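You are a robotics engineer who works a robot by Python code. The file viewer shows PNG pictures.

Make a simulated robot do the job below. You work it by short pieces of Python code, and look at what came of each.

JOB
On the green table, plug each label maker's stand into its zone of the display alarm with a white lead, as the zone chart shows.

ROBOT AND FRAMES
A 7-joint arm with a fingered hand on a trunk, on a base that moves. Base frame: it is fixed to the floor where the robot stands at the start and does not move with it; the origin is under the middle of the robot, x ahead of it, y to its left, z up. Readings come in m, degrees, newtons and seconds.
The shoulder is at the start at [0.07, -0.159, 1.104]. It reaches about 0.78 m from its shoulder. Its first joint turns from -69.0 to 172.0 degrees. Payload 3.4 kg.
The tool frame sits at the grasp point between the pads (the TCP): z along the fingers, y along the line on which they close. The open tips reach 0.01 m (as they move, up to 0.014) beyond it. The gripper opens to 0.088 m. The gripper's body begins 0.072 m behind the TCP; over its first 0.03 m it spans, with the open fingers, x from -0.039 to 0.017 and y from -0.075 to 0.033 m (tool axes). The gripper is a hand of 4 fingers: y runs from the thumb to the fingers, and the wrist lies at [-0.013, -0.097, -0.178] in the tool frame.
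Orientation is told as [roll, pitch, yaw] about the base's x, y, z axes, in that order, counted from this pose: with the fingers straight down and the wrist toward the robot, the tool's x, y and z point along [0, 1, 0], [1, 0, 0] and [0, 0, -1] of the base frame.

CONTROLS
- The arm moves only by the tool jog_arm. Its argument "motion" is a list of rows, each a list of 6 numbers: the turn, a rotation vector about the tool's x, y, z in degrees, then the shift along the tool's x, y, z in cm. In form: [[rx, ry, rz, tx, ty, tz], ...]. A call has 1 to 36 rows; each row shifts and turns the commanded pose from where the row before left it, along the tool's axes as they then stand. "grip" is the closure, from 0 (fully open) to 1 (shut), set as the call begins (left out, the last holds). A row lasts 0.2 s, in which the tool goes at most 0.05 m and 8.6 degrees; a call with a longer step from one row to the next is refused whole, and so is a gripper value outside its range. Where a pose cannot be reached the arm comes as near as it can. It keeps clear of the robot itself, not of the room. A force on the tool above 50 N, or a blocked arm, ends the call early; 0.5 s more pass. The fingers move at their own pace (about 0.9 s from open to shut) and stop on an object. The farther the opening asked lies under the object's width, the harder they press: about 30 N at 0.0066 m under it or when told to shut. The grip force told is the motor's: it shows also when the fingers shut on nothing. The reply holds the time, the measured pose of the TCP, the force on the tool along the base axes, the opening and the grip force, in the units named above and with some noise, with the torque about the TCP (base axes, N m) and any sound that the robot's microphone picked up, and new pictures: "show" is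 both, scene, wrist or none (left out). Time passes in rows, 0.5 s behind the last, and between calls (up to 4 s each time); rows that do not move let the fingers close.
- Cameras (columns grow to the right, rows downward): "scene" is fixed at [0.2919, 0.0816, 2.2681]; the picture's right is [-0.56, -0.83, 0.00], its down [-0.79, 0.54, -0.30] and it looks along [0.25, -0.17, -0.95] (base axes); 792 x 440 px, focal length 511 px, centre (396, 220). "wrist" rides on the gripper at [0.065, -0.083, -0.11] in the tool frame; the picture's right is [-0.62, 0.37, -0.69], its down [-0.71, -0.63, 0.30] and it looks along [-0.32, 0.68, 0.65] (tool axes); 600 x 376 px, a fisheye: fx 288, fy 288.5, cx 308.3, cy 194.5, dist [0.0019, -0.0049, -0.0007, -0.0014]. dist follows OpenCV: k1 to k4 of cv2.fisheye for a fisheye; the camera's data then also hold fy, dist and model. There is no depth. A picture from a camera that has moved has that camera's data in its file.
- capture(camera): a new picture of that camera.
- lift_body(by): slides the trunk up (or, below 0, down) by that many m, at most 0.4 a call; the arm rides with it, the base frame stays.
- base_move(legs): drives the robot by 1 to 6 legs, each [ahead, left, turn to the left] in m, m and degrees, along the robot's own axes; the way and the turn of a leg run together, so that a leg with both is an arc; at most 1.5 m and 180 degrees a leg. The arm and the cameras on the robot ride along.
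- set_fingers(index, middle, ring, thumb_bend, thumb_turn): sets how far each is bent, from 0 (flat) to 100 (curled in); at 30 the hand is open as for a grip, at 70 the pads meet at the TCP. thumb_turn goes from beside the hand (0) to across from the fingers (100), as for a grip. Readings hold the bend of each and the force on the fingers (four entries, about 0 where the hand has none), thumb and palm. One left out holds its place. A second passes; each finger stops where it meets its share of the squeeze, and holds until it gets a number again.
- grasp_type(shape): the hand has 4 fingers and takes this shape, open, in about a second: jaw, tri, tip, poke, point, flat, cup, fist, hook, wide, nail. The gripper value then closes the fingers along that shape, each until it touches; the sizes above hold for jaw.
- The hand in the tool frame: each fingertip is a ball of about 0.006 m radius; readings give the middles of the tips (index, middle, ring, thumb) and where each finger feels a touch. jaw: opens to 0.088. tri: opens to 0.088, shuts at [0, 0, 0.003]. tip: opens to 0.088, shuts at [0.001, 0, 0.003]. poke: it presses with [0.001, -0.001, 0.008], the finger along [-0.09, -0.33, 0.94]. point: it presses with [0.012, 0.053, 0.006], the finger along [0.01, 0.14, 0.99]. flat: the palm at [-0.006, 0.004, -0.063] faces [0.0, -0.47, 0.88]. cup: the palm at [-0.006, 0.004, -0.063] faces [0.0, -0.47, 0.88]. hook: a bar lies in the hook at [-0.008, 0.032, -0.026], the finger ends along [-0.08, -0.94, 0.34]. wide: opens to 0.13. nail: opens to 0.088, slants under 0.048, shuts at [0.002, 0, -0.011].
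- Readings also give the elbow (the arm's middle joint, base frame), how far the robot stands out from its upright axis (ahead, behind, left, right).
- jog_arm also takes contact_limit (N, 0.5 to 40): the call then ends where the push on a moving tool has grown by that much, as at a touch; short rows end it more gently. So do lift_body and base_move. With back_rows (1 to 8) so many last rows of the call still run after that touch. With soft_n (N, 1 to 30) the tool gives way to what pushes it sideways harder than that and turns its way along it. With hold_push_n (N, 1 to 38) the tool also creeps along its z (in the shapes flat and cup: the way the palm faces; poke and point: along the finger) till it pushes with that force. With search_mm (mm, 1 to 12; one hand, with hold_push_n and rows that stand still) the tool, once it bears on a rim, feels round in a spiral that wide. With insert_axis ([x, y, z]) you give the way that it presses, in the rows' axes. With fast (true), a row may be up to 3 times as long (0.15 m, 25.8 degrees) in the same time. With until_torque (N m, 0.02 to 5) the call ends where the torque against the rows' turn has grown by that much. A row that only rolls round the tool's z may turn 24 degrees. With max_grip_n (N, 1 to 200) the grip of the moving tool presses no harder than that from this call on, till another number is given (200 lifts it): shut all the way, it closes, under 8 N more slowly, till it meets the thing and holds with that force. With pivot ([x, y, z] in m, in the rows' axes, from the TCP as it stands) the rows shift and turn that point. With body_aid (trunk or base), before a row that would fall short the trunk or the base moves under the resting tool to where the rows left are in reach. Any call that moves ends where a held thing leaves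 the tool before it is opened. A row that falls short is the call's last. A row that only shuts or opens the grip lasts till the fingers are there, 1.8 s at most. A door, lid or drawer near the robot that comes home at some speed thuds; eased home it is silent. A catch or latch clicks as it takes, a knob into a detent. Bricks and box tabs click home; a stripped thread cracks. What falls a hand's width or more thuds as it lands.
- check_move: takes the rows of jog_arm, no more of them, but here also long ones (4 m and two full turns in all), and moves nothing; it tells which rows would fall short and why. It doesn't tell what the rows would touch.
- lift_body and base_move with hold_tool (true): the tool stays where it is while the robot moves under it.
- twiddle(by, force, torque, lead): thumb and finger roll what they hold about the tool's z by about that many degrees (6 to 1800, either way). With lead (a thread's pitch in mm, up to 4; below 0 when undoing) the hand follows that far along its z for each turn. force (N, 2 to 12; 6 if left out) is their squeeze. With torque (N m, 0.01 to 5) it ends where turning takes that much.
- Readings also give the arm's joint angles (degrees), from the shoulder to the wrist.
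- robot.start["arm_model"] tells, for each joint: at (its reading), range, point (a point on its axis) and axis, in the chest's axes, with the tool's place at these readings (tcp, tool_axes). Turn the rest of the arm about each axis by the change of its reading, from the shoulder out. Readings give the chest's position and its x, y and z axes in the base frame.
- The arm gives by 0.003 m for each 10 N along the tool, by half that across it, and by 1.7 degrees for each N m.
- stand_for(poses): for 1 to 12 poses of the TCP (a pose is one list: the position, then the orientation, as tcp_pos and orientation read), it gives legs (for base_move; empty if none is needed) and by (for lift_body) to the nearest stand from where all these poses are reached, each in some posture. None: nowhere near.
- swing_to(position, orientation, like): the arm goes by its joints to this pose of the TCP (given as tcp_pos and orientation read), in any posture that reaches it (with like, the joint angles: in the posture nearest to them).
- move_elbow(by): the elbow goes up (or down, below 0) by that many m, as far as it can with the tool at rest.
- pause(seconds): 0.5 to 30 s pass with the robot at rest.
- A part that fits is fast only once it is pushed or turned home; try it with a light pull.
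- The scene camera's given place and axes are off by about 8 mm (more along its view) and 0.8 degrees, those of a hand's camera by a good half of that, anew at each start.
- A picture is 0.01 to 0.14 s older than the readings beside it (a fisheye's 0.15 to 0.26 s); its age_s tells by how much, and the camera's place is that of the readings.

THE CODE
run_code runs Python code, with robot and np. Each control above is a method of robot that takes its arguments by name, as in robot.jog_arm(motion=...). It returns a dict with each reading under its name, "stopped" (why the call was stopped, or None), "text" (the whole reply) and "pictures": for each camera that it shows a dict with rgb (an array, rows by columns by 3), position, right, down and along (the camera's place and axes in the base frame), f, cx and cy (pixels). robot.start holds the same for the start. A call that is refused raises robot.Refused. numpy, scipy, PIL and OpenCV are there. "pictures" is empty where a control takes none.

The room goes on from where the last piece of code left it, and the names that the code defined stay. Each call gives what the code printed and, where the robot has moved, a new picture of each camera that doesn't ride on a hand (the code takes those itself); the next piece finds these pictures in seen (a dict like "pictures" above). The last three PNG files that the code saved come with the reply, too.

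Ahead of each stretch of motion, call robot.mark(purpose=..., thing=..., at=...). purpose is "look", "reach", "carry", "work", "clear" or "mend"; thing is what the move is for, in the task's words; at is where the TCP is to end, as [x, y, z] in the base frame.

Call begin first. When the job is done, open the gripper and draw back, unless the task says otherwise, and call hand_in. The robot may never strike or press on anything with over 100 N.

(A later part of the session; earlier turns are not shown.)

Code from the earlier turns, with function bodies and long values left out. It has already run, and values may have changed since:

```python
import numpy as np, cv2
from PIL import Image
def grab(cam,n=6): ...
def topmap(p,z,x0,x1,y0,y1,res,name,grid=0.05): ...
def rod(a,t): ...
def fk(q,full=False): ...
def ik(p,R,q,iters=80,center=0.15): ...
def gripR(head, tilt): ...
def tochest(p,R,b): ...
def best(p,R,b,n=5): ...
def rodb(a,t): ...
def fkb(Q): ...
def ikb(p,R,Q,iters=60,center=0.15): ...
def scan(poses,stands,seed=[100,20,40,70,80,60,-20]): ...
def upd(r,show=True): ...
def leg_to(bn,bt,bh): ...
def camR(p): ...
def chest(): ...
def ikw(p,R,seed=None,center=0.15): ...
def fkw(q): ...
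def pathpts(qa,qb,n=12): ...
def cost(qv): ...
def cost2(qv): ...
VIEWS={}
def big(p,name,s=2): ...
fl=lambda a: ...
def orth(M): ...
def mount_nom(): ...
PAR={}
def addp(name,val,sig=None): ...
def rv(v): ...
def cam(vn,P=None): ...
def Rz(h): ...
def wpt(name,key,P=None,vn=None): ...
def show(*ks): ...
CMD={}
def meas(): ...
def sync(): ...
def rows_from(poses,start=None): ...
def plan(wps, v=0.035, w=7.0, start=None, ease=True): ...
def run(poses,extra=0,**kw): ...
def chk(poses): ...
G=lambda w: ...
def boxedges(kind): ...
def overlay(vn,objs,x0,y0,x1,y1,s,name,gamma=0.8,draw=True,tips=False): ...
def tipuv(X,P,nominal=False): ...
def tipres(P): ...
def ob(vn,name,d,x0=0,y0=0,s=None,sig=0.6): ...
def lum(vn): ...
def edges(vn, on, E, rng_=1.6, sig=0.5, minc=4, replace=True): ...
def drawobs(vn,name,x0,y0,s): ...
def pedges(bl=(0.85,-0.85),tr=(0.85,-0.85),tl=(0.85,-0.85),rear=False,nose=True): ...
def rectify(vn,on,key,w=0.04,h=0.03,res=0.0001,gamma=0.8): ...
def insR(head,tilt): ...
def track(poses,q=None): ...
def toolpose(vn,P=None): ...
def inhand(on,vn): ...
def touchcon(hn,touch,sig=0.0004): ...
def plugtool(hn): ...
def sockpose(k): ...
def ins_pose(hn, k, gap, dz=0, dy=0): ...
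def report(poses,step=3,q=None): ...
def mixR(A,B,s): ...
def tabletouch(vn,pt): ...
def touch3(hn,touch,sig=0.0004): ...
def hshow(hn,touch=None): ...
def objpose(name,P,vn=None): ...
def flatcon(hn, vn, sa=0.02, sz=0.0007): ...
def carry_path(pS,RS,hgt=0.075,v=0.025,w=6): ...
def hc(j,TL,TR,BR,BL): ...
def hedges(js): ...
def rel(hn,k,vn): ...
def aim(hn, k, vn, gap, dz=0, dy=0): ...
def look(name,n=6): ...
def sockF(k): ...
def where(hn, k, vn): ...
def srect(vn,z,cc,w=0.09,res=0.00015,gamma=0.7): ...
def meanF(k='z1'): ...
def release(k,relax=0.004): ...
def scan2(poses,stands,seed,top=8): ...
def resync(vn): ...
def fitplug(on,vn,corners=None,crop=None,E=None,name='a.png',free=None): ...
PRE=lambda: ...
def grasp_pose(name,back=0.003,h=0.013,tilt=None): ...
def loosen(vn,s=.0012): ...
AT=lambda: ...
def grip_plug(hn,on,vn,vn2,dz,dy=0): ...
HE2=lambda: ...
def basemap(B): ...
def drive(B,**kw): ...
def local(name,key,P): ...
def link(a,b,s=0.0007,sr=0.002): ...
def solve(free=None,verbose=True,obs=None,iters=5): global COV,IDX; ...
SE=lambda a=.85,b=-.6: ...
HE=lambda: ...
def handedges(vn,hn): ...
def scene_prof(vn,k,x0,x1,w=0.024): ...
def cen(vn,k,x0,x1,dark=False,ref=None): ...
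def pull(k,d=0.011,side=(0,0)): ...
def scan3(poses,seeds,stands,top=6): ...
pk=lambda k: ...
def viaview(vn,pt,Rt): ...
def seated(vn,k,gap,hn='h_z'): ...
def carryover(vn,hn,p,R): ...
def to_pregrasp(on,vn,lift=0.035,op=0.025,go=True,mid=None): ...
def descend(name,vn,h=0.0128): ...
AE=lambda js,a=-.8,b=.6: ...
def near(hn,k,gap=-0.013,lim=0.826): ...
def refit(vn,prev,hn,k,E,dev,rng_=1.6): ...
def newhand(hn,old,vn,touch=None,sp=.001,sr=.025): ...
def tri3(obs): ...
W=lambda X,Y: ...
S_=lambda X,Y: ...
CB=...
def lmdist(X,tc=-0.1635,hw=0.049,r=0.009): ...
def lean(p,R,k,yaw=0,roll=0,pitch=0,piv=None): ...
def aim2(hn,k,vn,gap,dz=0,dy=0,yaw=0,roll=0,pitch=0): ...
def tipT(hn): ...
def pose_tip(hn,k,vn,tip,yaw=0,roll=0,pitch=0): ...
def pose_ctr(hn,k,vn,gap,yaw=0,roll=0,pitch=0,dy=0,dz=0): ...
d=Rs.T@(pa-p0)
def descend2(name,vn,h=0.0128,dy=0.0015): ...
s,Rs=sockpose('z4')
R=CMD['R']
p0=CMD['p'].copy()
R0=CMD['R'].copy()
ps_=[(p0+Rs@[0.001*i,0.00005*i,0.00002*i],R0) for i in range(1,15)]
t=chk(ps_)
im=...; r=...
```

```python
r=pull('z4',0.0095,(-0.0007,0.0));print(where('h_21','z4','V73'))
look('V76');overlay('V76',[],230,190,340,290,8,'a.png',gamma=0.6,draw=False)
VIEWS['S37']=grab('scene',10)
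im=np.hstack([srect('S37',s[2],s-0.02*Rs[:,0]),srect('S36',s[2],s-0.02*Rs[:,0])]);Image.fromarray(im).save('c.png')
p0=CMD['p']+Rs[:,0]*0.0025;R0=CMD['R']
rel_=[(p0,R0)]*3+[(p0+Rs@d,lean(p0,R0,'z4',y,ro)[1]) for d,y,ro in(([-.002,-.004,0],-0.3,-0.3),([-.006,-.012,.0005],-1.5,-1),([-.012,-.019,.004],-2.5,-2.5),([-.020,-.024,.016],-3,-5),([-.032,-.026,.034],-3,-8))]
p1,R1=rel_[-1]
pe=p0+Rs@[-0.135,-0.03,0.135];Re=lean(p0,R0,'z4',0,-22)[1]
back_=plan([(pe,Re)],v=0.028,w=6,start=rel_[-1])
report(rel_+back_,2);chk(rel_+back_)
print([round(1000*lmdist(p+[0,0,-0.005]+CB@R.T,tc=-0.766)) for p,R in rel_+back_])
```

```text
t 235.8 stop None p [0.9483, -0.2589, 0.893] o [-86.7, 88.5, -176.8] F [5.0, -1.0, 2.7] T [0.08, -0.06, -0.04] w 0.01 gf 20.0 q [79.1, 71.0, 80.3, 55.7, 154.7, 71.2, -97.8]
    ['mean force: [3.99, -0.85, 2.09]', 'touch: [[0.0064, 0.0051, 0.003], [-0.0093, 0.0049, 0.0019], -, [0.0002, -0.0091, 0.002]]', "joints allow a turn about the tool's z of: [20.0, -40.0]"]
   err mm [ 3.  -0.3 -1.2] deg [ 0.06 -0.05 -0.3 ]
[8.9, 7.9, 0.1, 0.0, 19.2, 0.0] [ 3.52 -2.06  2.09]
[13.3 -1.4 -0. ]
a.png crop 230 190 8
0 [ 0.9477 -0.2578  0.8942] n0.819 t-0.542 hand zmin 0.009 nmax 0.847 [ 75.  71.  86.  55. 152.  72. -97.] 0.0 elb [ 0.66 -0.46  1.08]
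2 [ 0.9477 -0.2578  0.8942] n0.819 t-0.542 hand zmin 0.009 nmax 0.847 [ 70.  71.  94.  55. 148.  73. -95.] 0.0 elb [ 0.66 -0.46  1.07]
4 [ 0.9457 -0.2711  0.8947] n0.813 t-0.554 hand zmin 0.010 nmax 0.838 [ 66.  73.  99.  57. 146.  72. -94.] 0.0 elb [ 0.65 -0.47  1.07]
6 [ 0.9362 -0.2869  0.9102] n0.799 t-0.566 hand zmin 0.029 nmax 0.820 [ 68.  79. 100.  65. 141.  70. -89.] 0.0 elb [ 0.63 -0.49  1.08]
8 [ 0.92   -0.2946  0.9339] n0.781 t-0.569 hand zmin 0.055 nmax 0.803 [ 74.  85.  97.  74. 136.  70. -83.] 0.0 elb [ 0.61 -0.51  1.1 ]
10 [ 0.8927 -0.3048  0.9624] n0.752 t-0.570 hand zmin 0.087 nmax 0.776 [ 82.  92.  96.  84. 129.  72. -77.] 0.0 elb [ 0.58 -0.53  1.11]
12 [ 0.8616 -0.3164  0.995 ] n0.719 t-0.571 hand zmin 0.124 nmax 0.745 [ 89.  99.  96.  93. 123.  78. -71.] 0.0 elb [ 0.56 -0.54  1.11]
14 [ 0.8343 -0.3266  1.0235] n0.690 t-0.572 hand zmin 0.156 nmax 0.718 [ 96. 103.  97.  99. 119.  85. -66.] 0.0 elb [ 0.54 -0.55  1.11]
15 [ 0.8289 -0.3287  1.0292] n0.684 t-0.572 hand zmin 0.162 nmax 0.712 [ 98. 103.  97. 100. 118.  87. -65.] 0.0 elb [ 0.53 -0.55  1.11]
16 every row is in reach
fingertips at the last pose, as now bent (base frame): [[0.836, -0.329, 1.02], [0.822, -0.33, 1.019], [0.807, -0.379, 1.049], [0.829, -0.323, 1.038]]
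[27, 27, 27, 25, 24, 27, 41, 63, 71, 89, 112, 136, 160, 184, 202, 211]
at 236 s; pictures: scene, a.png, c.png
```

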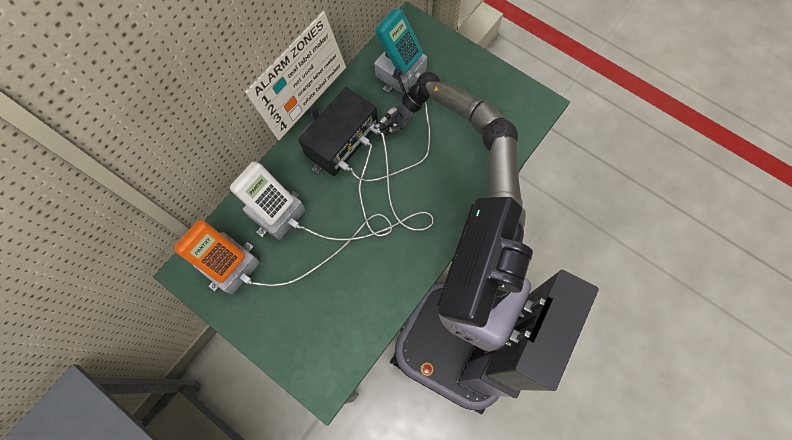

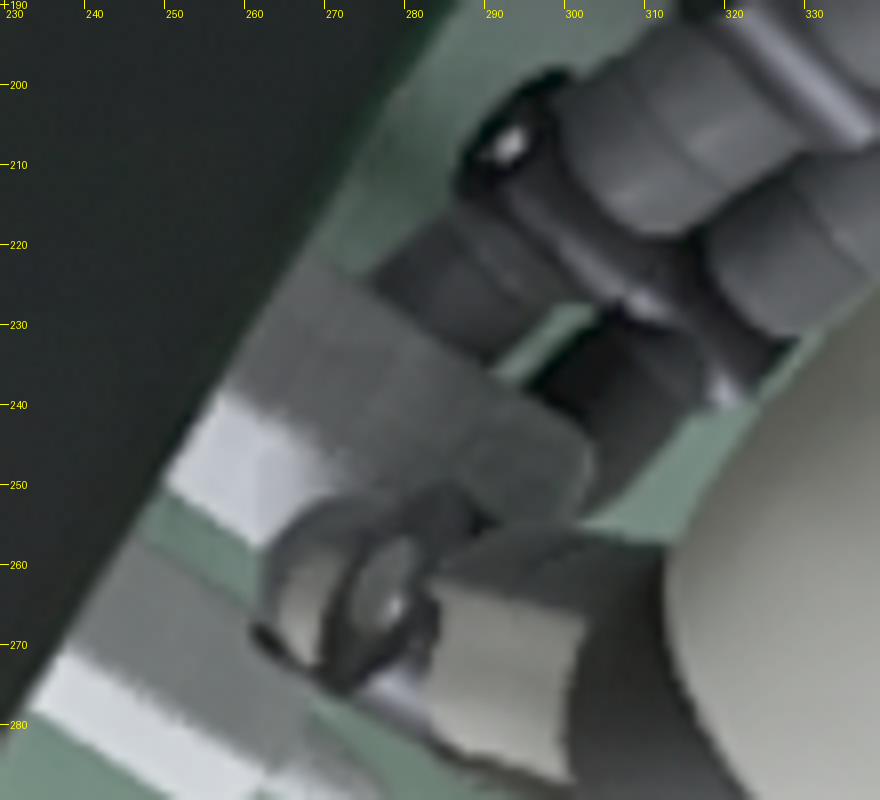

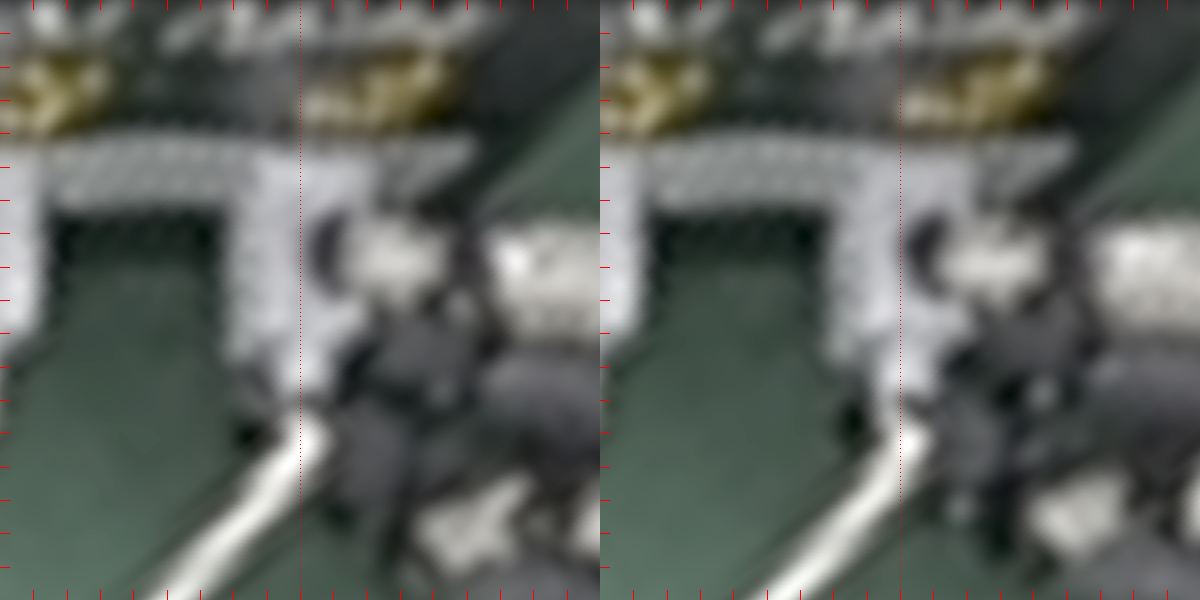

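```python
robot.mark(purpose='clear',thing='seated plug in zone 4',at=fl(pe))
r=run(rel_,grip=G(0.025));print(r['finger forces'])
look('V77');big(VIEWS['V77'],'b.png')
if not r['stopped']:
    r=run(back_,extra=1,grip=0.0);print(r['finger forces'])
look('V78');big(VIEWS['V78'],'c.png')
VIEWS['S38']=grab('scene',10)
topmap(cam('S38'),0.86,0.5,1.2,-0.62,0.42,0.0009,'a.png')
```

```text
t 238.0 stop None p [0.9277, -0.2929, 0.9262] o [6.9, 82.3, -85.9] F [-0.9, 0.6, -0.7] T [-0.01, -0.02, 0.04] w 0.0267 gf 0.1 q [88.4, 83.1, 79.9, 71.3, 139.7, 68.7, -86.0]
    ["joints allow a turn about the tool's z of: [40.0, -50.0]"]
   err mm [ 2.3 -0.3 -2. ] deg [0.1  0.02 0.11]
[0.0, 0.0, 0.0, 0.0, 0.0, 0.0]
t 240.2 stop None p [0.8285, -0.3292, 1.0284] o [14.2, 68.3, -76.0] F [-0.1, 0.4, -0.4] T [0.01, -0.02, -0.01] w 0.0828 gf 0.0 q [102.0, 103.1, 93.0, 100.3, 116.9, 87.0, -65.1]
    ["joints allow a turn about the tool's z of: [60.0, -100.0]"]
   err mm [-0.4 -0.5 -0.8] deg [ 0.    0.03 -0.11]
[0.0, 0.0, 0.0, 0.0, 0.0, 0.0]
at 240 s; pictures: scene, b.png, c.png, a.png
```

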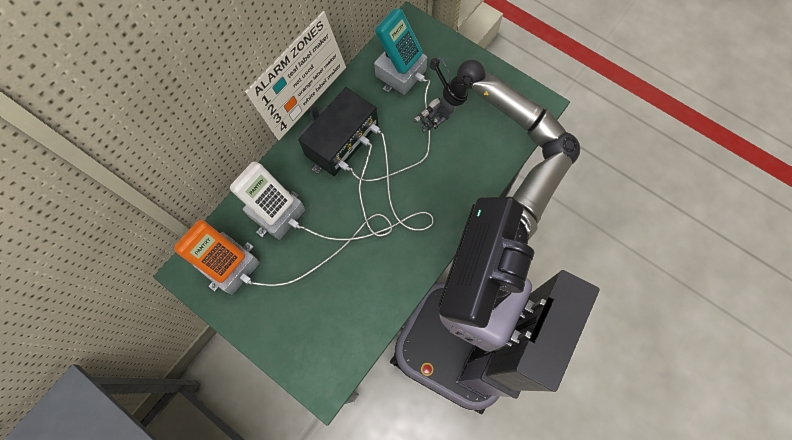

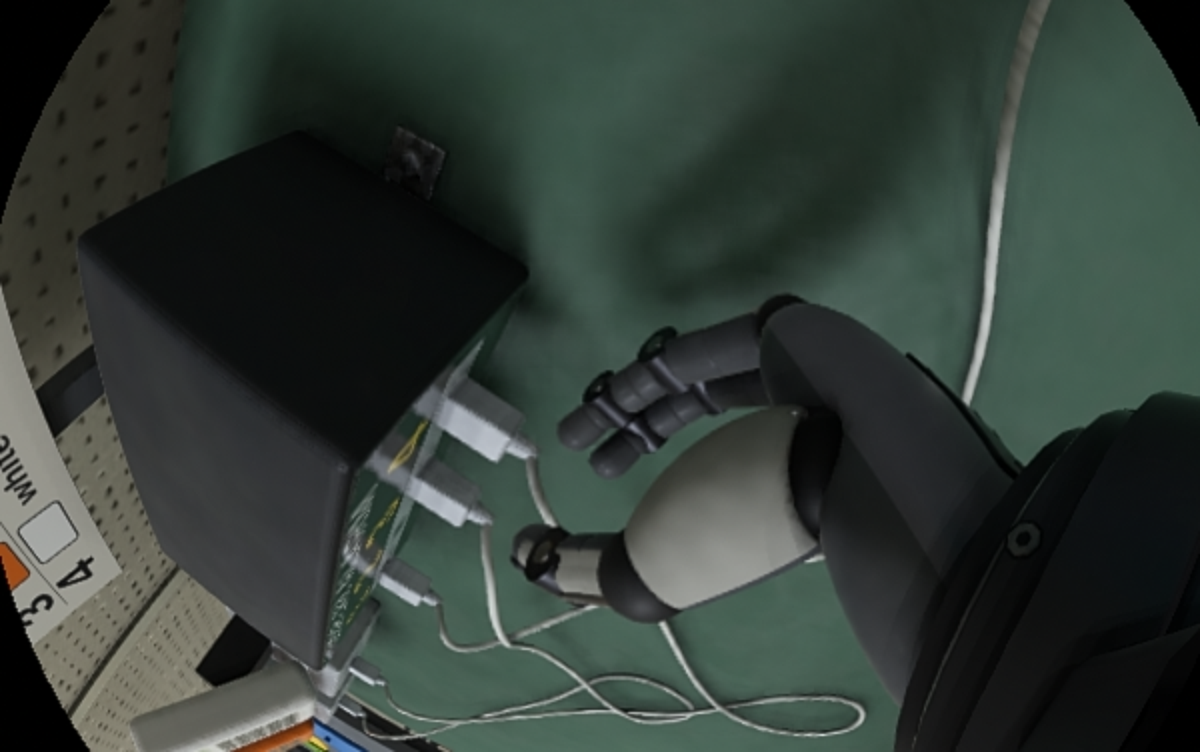

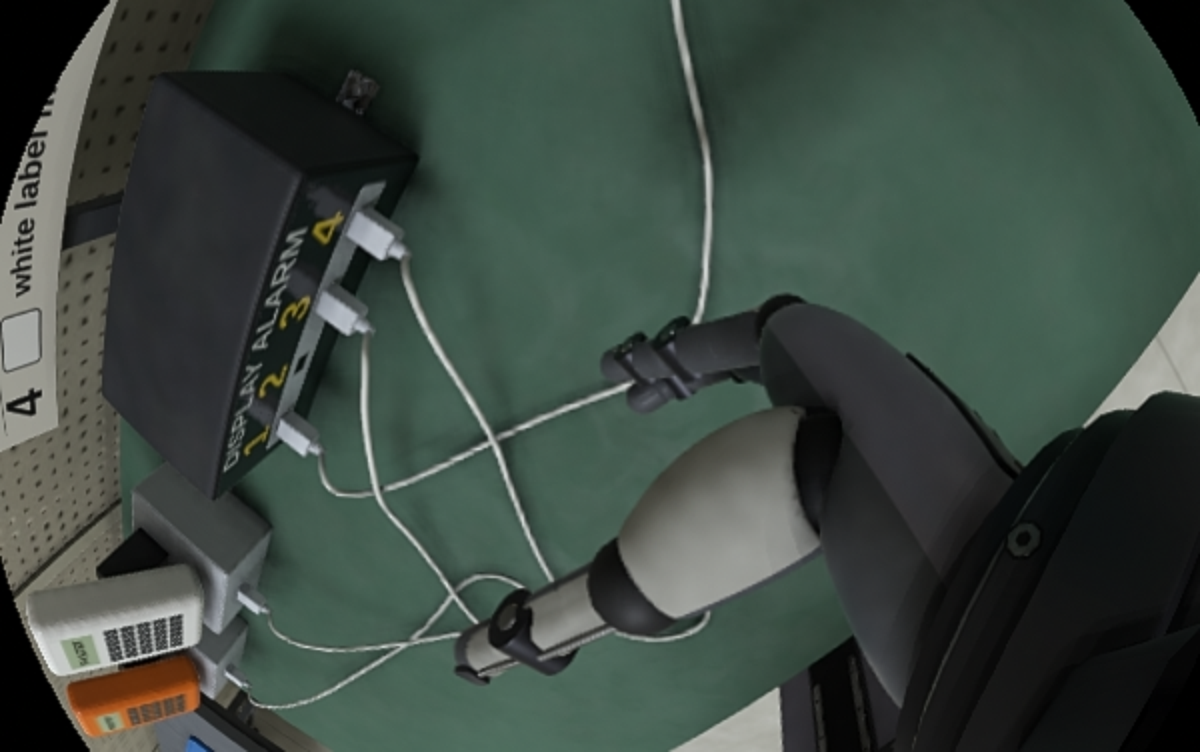

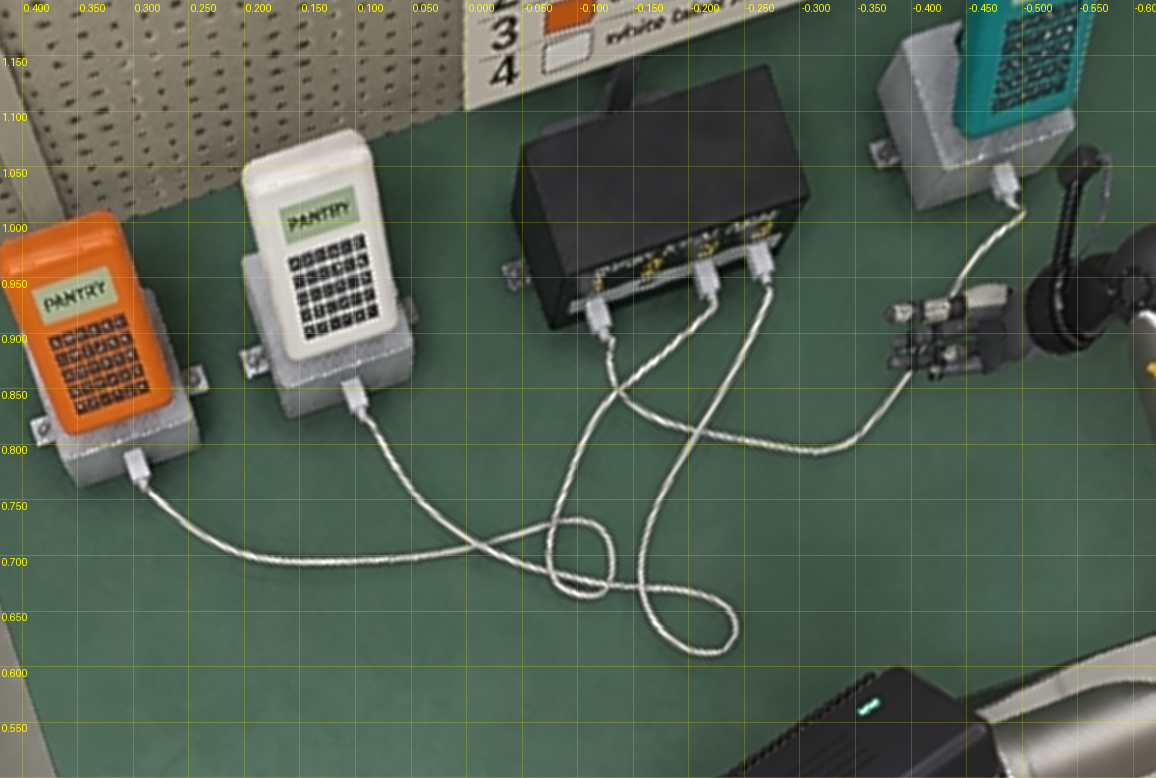

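```python
ks=['z1','z3','z4','teal','orange','white']
t_=[srect('S38',sockpose(k)[0][2],sockpose(k)[0]-0.018*Rs[:,0],w=0.06,res=0.00015) for k in ks]
t_=[a[:400,:400] for a in t_]
Image.fromarray(np.vstack([np.hstack(t_[:3]),np.hstack(t_[3:])])).save('a.png')
d=np.abs(VIEWS['S38']['rgb'].astype(float)-VIEWS['S0']['rgb'].astype(float)).max(2)
Image.fromarray(cv2.resize(np.clip(d*3,0,255).astype(np.uint8),None,fx=1.5,fy=1.5)).save('b.png')
```

```text
Traceback (most recent call last):
  File "code150", line 3, in <module>
    t_=[srect('S38',sockpose(k)[0][2],sockpose(k)[0]-0.018*Rs[:,0],w=0.06,res=0.00015) for k in ks]
        ~~~~~^^^^^^^^^^^^^^^^^^^^^^^^^^^^^^^^^^^^^^^^^^^^^^^^^^^^^^^^^^^^^^^^^^^^^^^^^
  File "code46", line 9, in srect
    im[:L:4 if m==0 else 1,i]=(255,0,0);im[i,:10]=(255,0,0);im[-10:,i]=(255,0,0)
    ~~^^^^^^^^^^^^^^^^^^^^^^^
IndexError: index 467 is out of bounds for axis 1 with size 400
at 240 s; pictures: none, as the robot has not moved
```

```python
t_=[srect('S38',sockpose(k)[0][2],sockpose(k)[0]-0.02*Rs[:,0])[80:500,100:500] for k in ks]
Image.fromarray(np.vstack([np.hstack(t_[:3]),np.hstack(t_[3:])])).save('a.png')
d=np.abs(VIEWS['S38']['rgb'].astype(float)-VIEWS['S0']['rgb'].astype(float)).max(2)
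Image.fromarray(cv2.resize(np.clip(d*3,0,255).astype(np.uint8),None,fx=1.5,fy=1.5)).save('b.png')
```

```text
at 240 s; pictures: a.png, b.png
```

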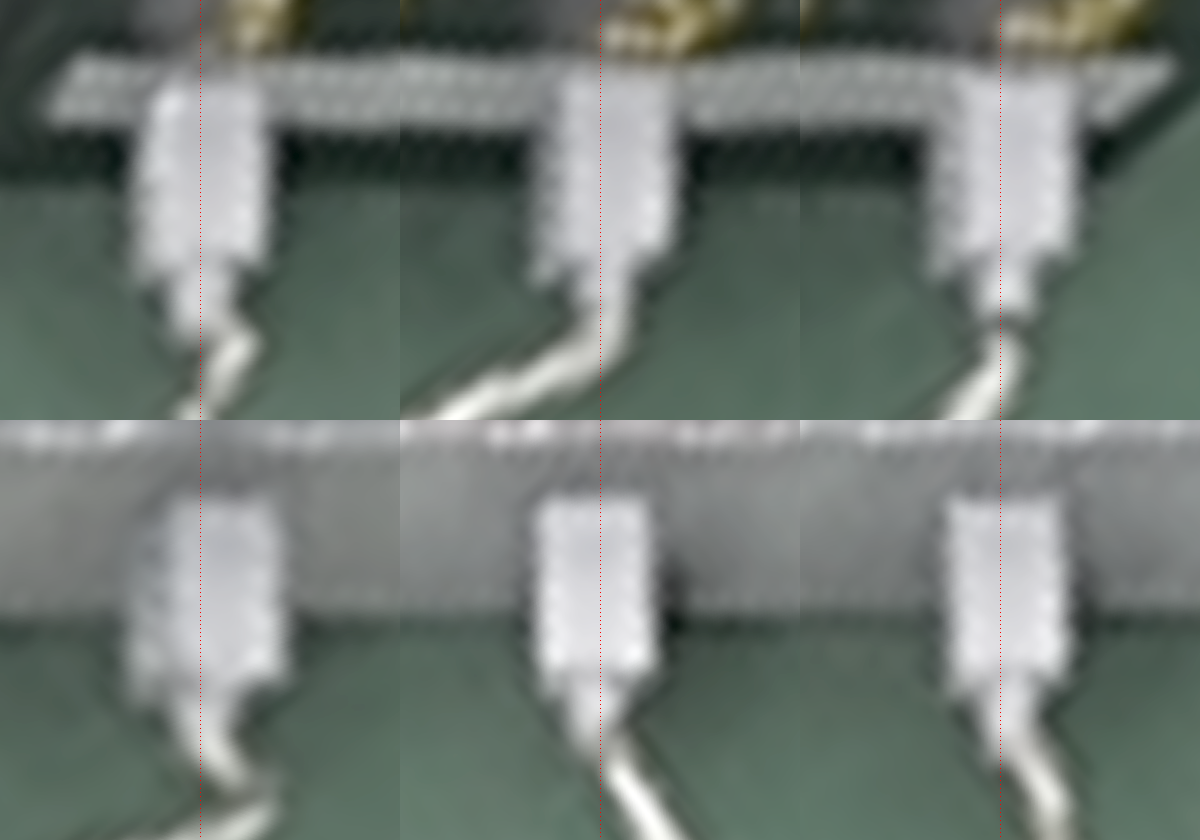

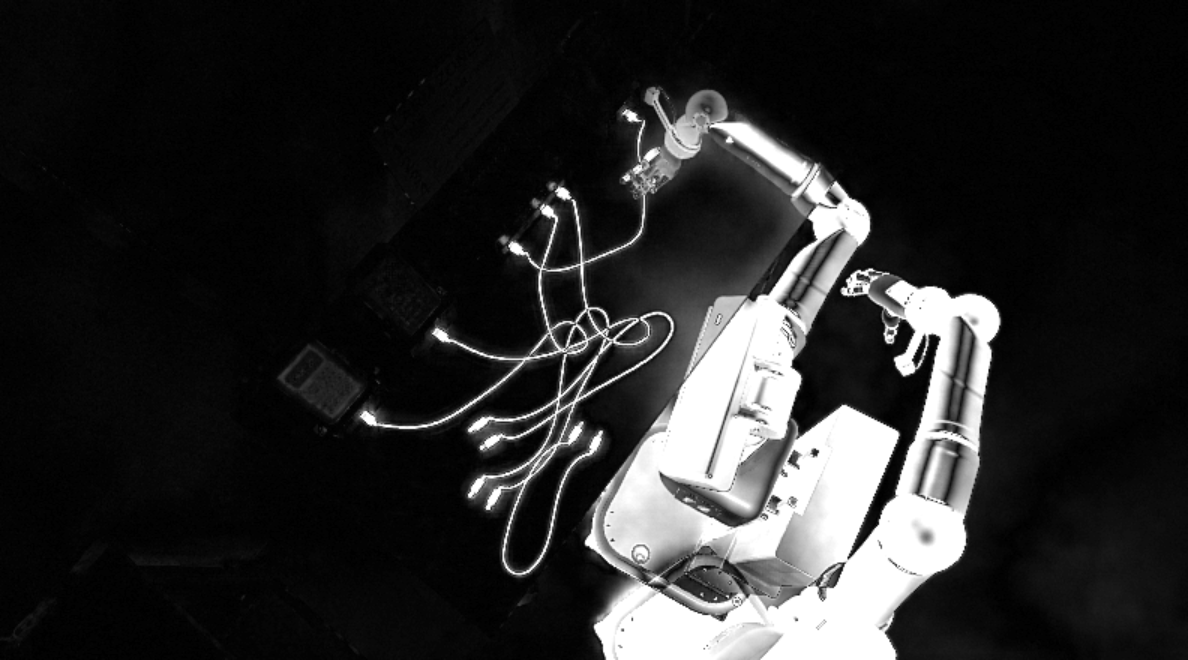

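Request:
hand_in()

```text
Handed in.
```

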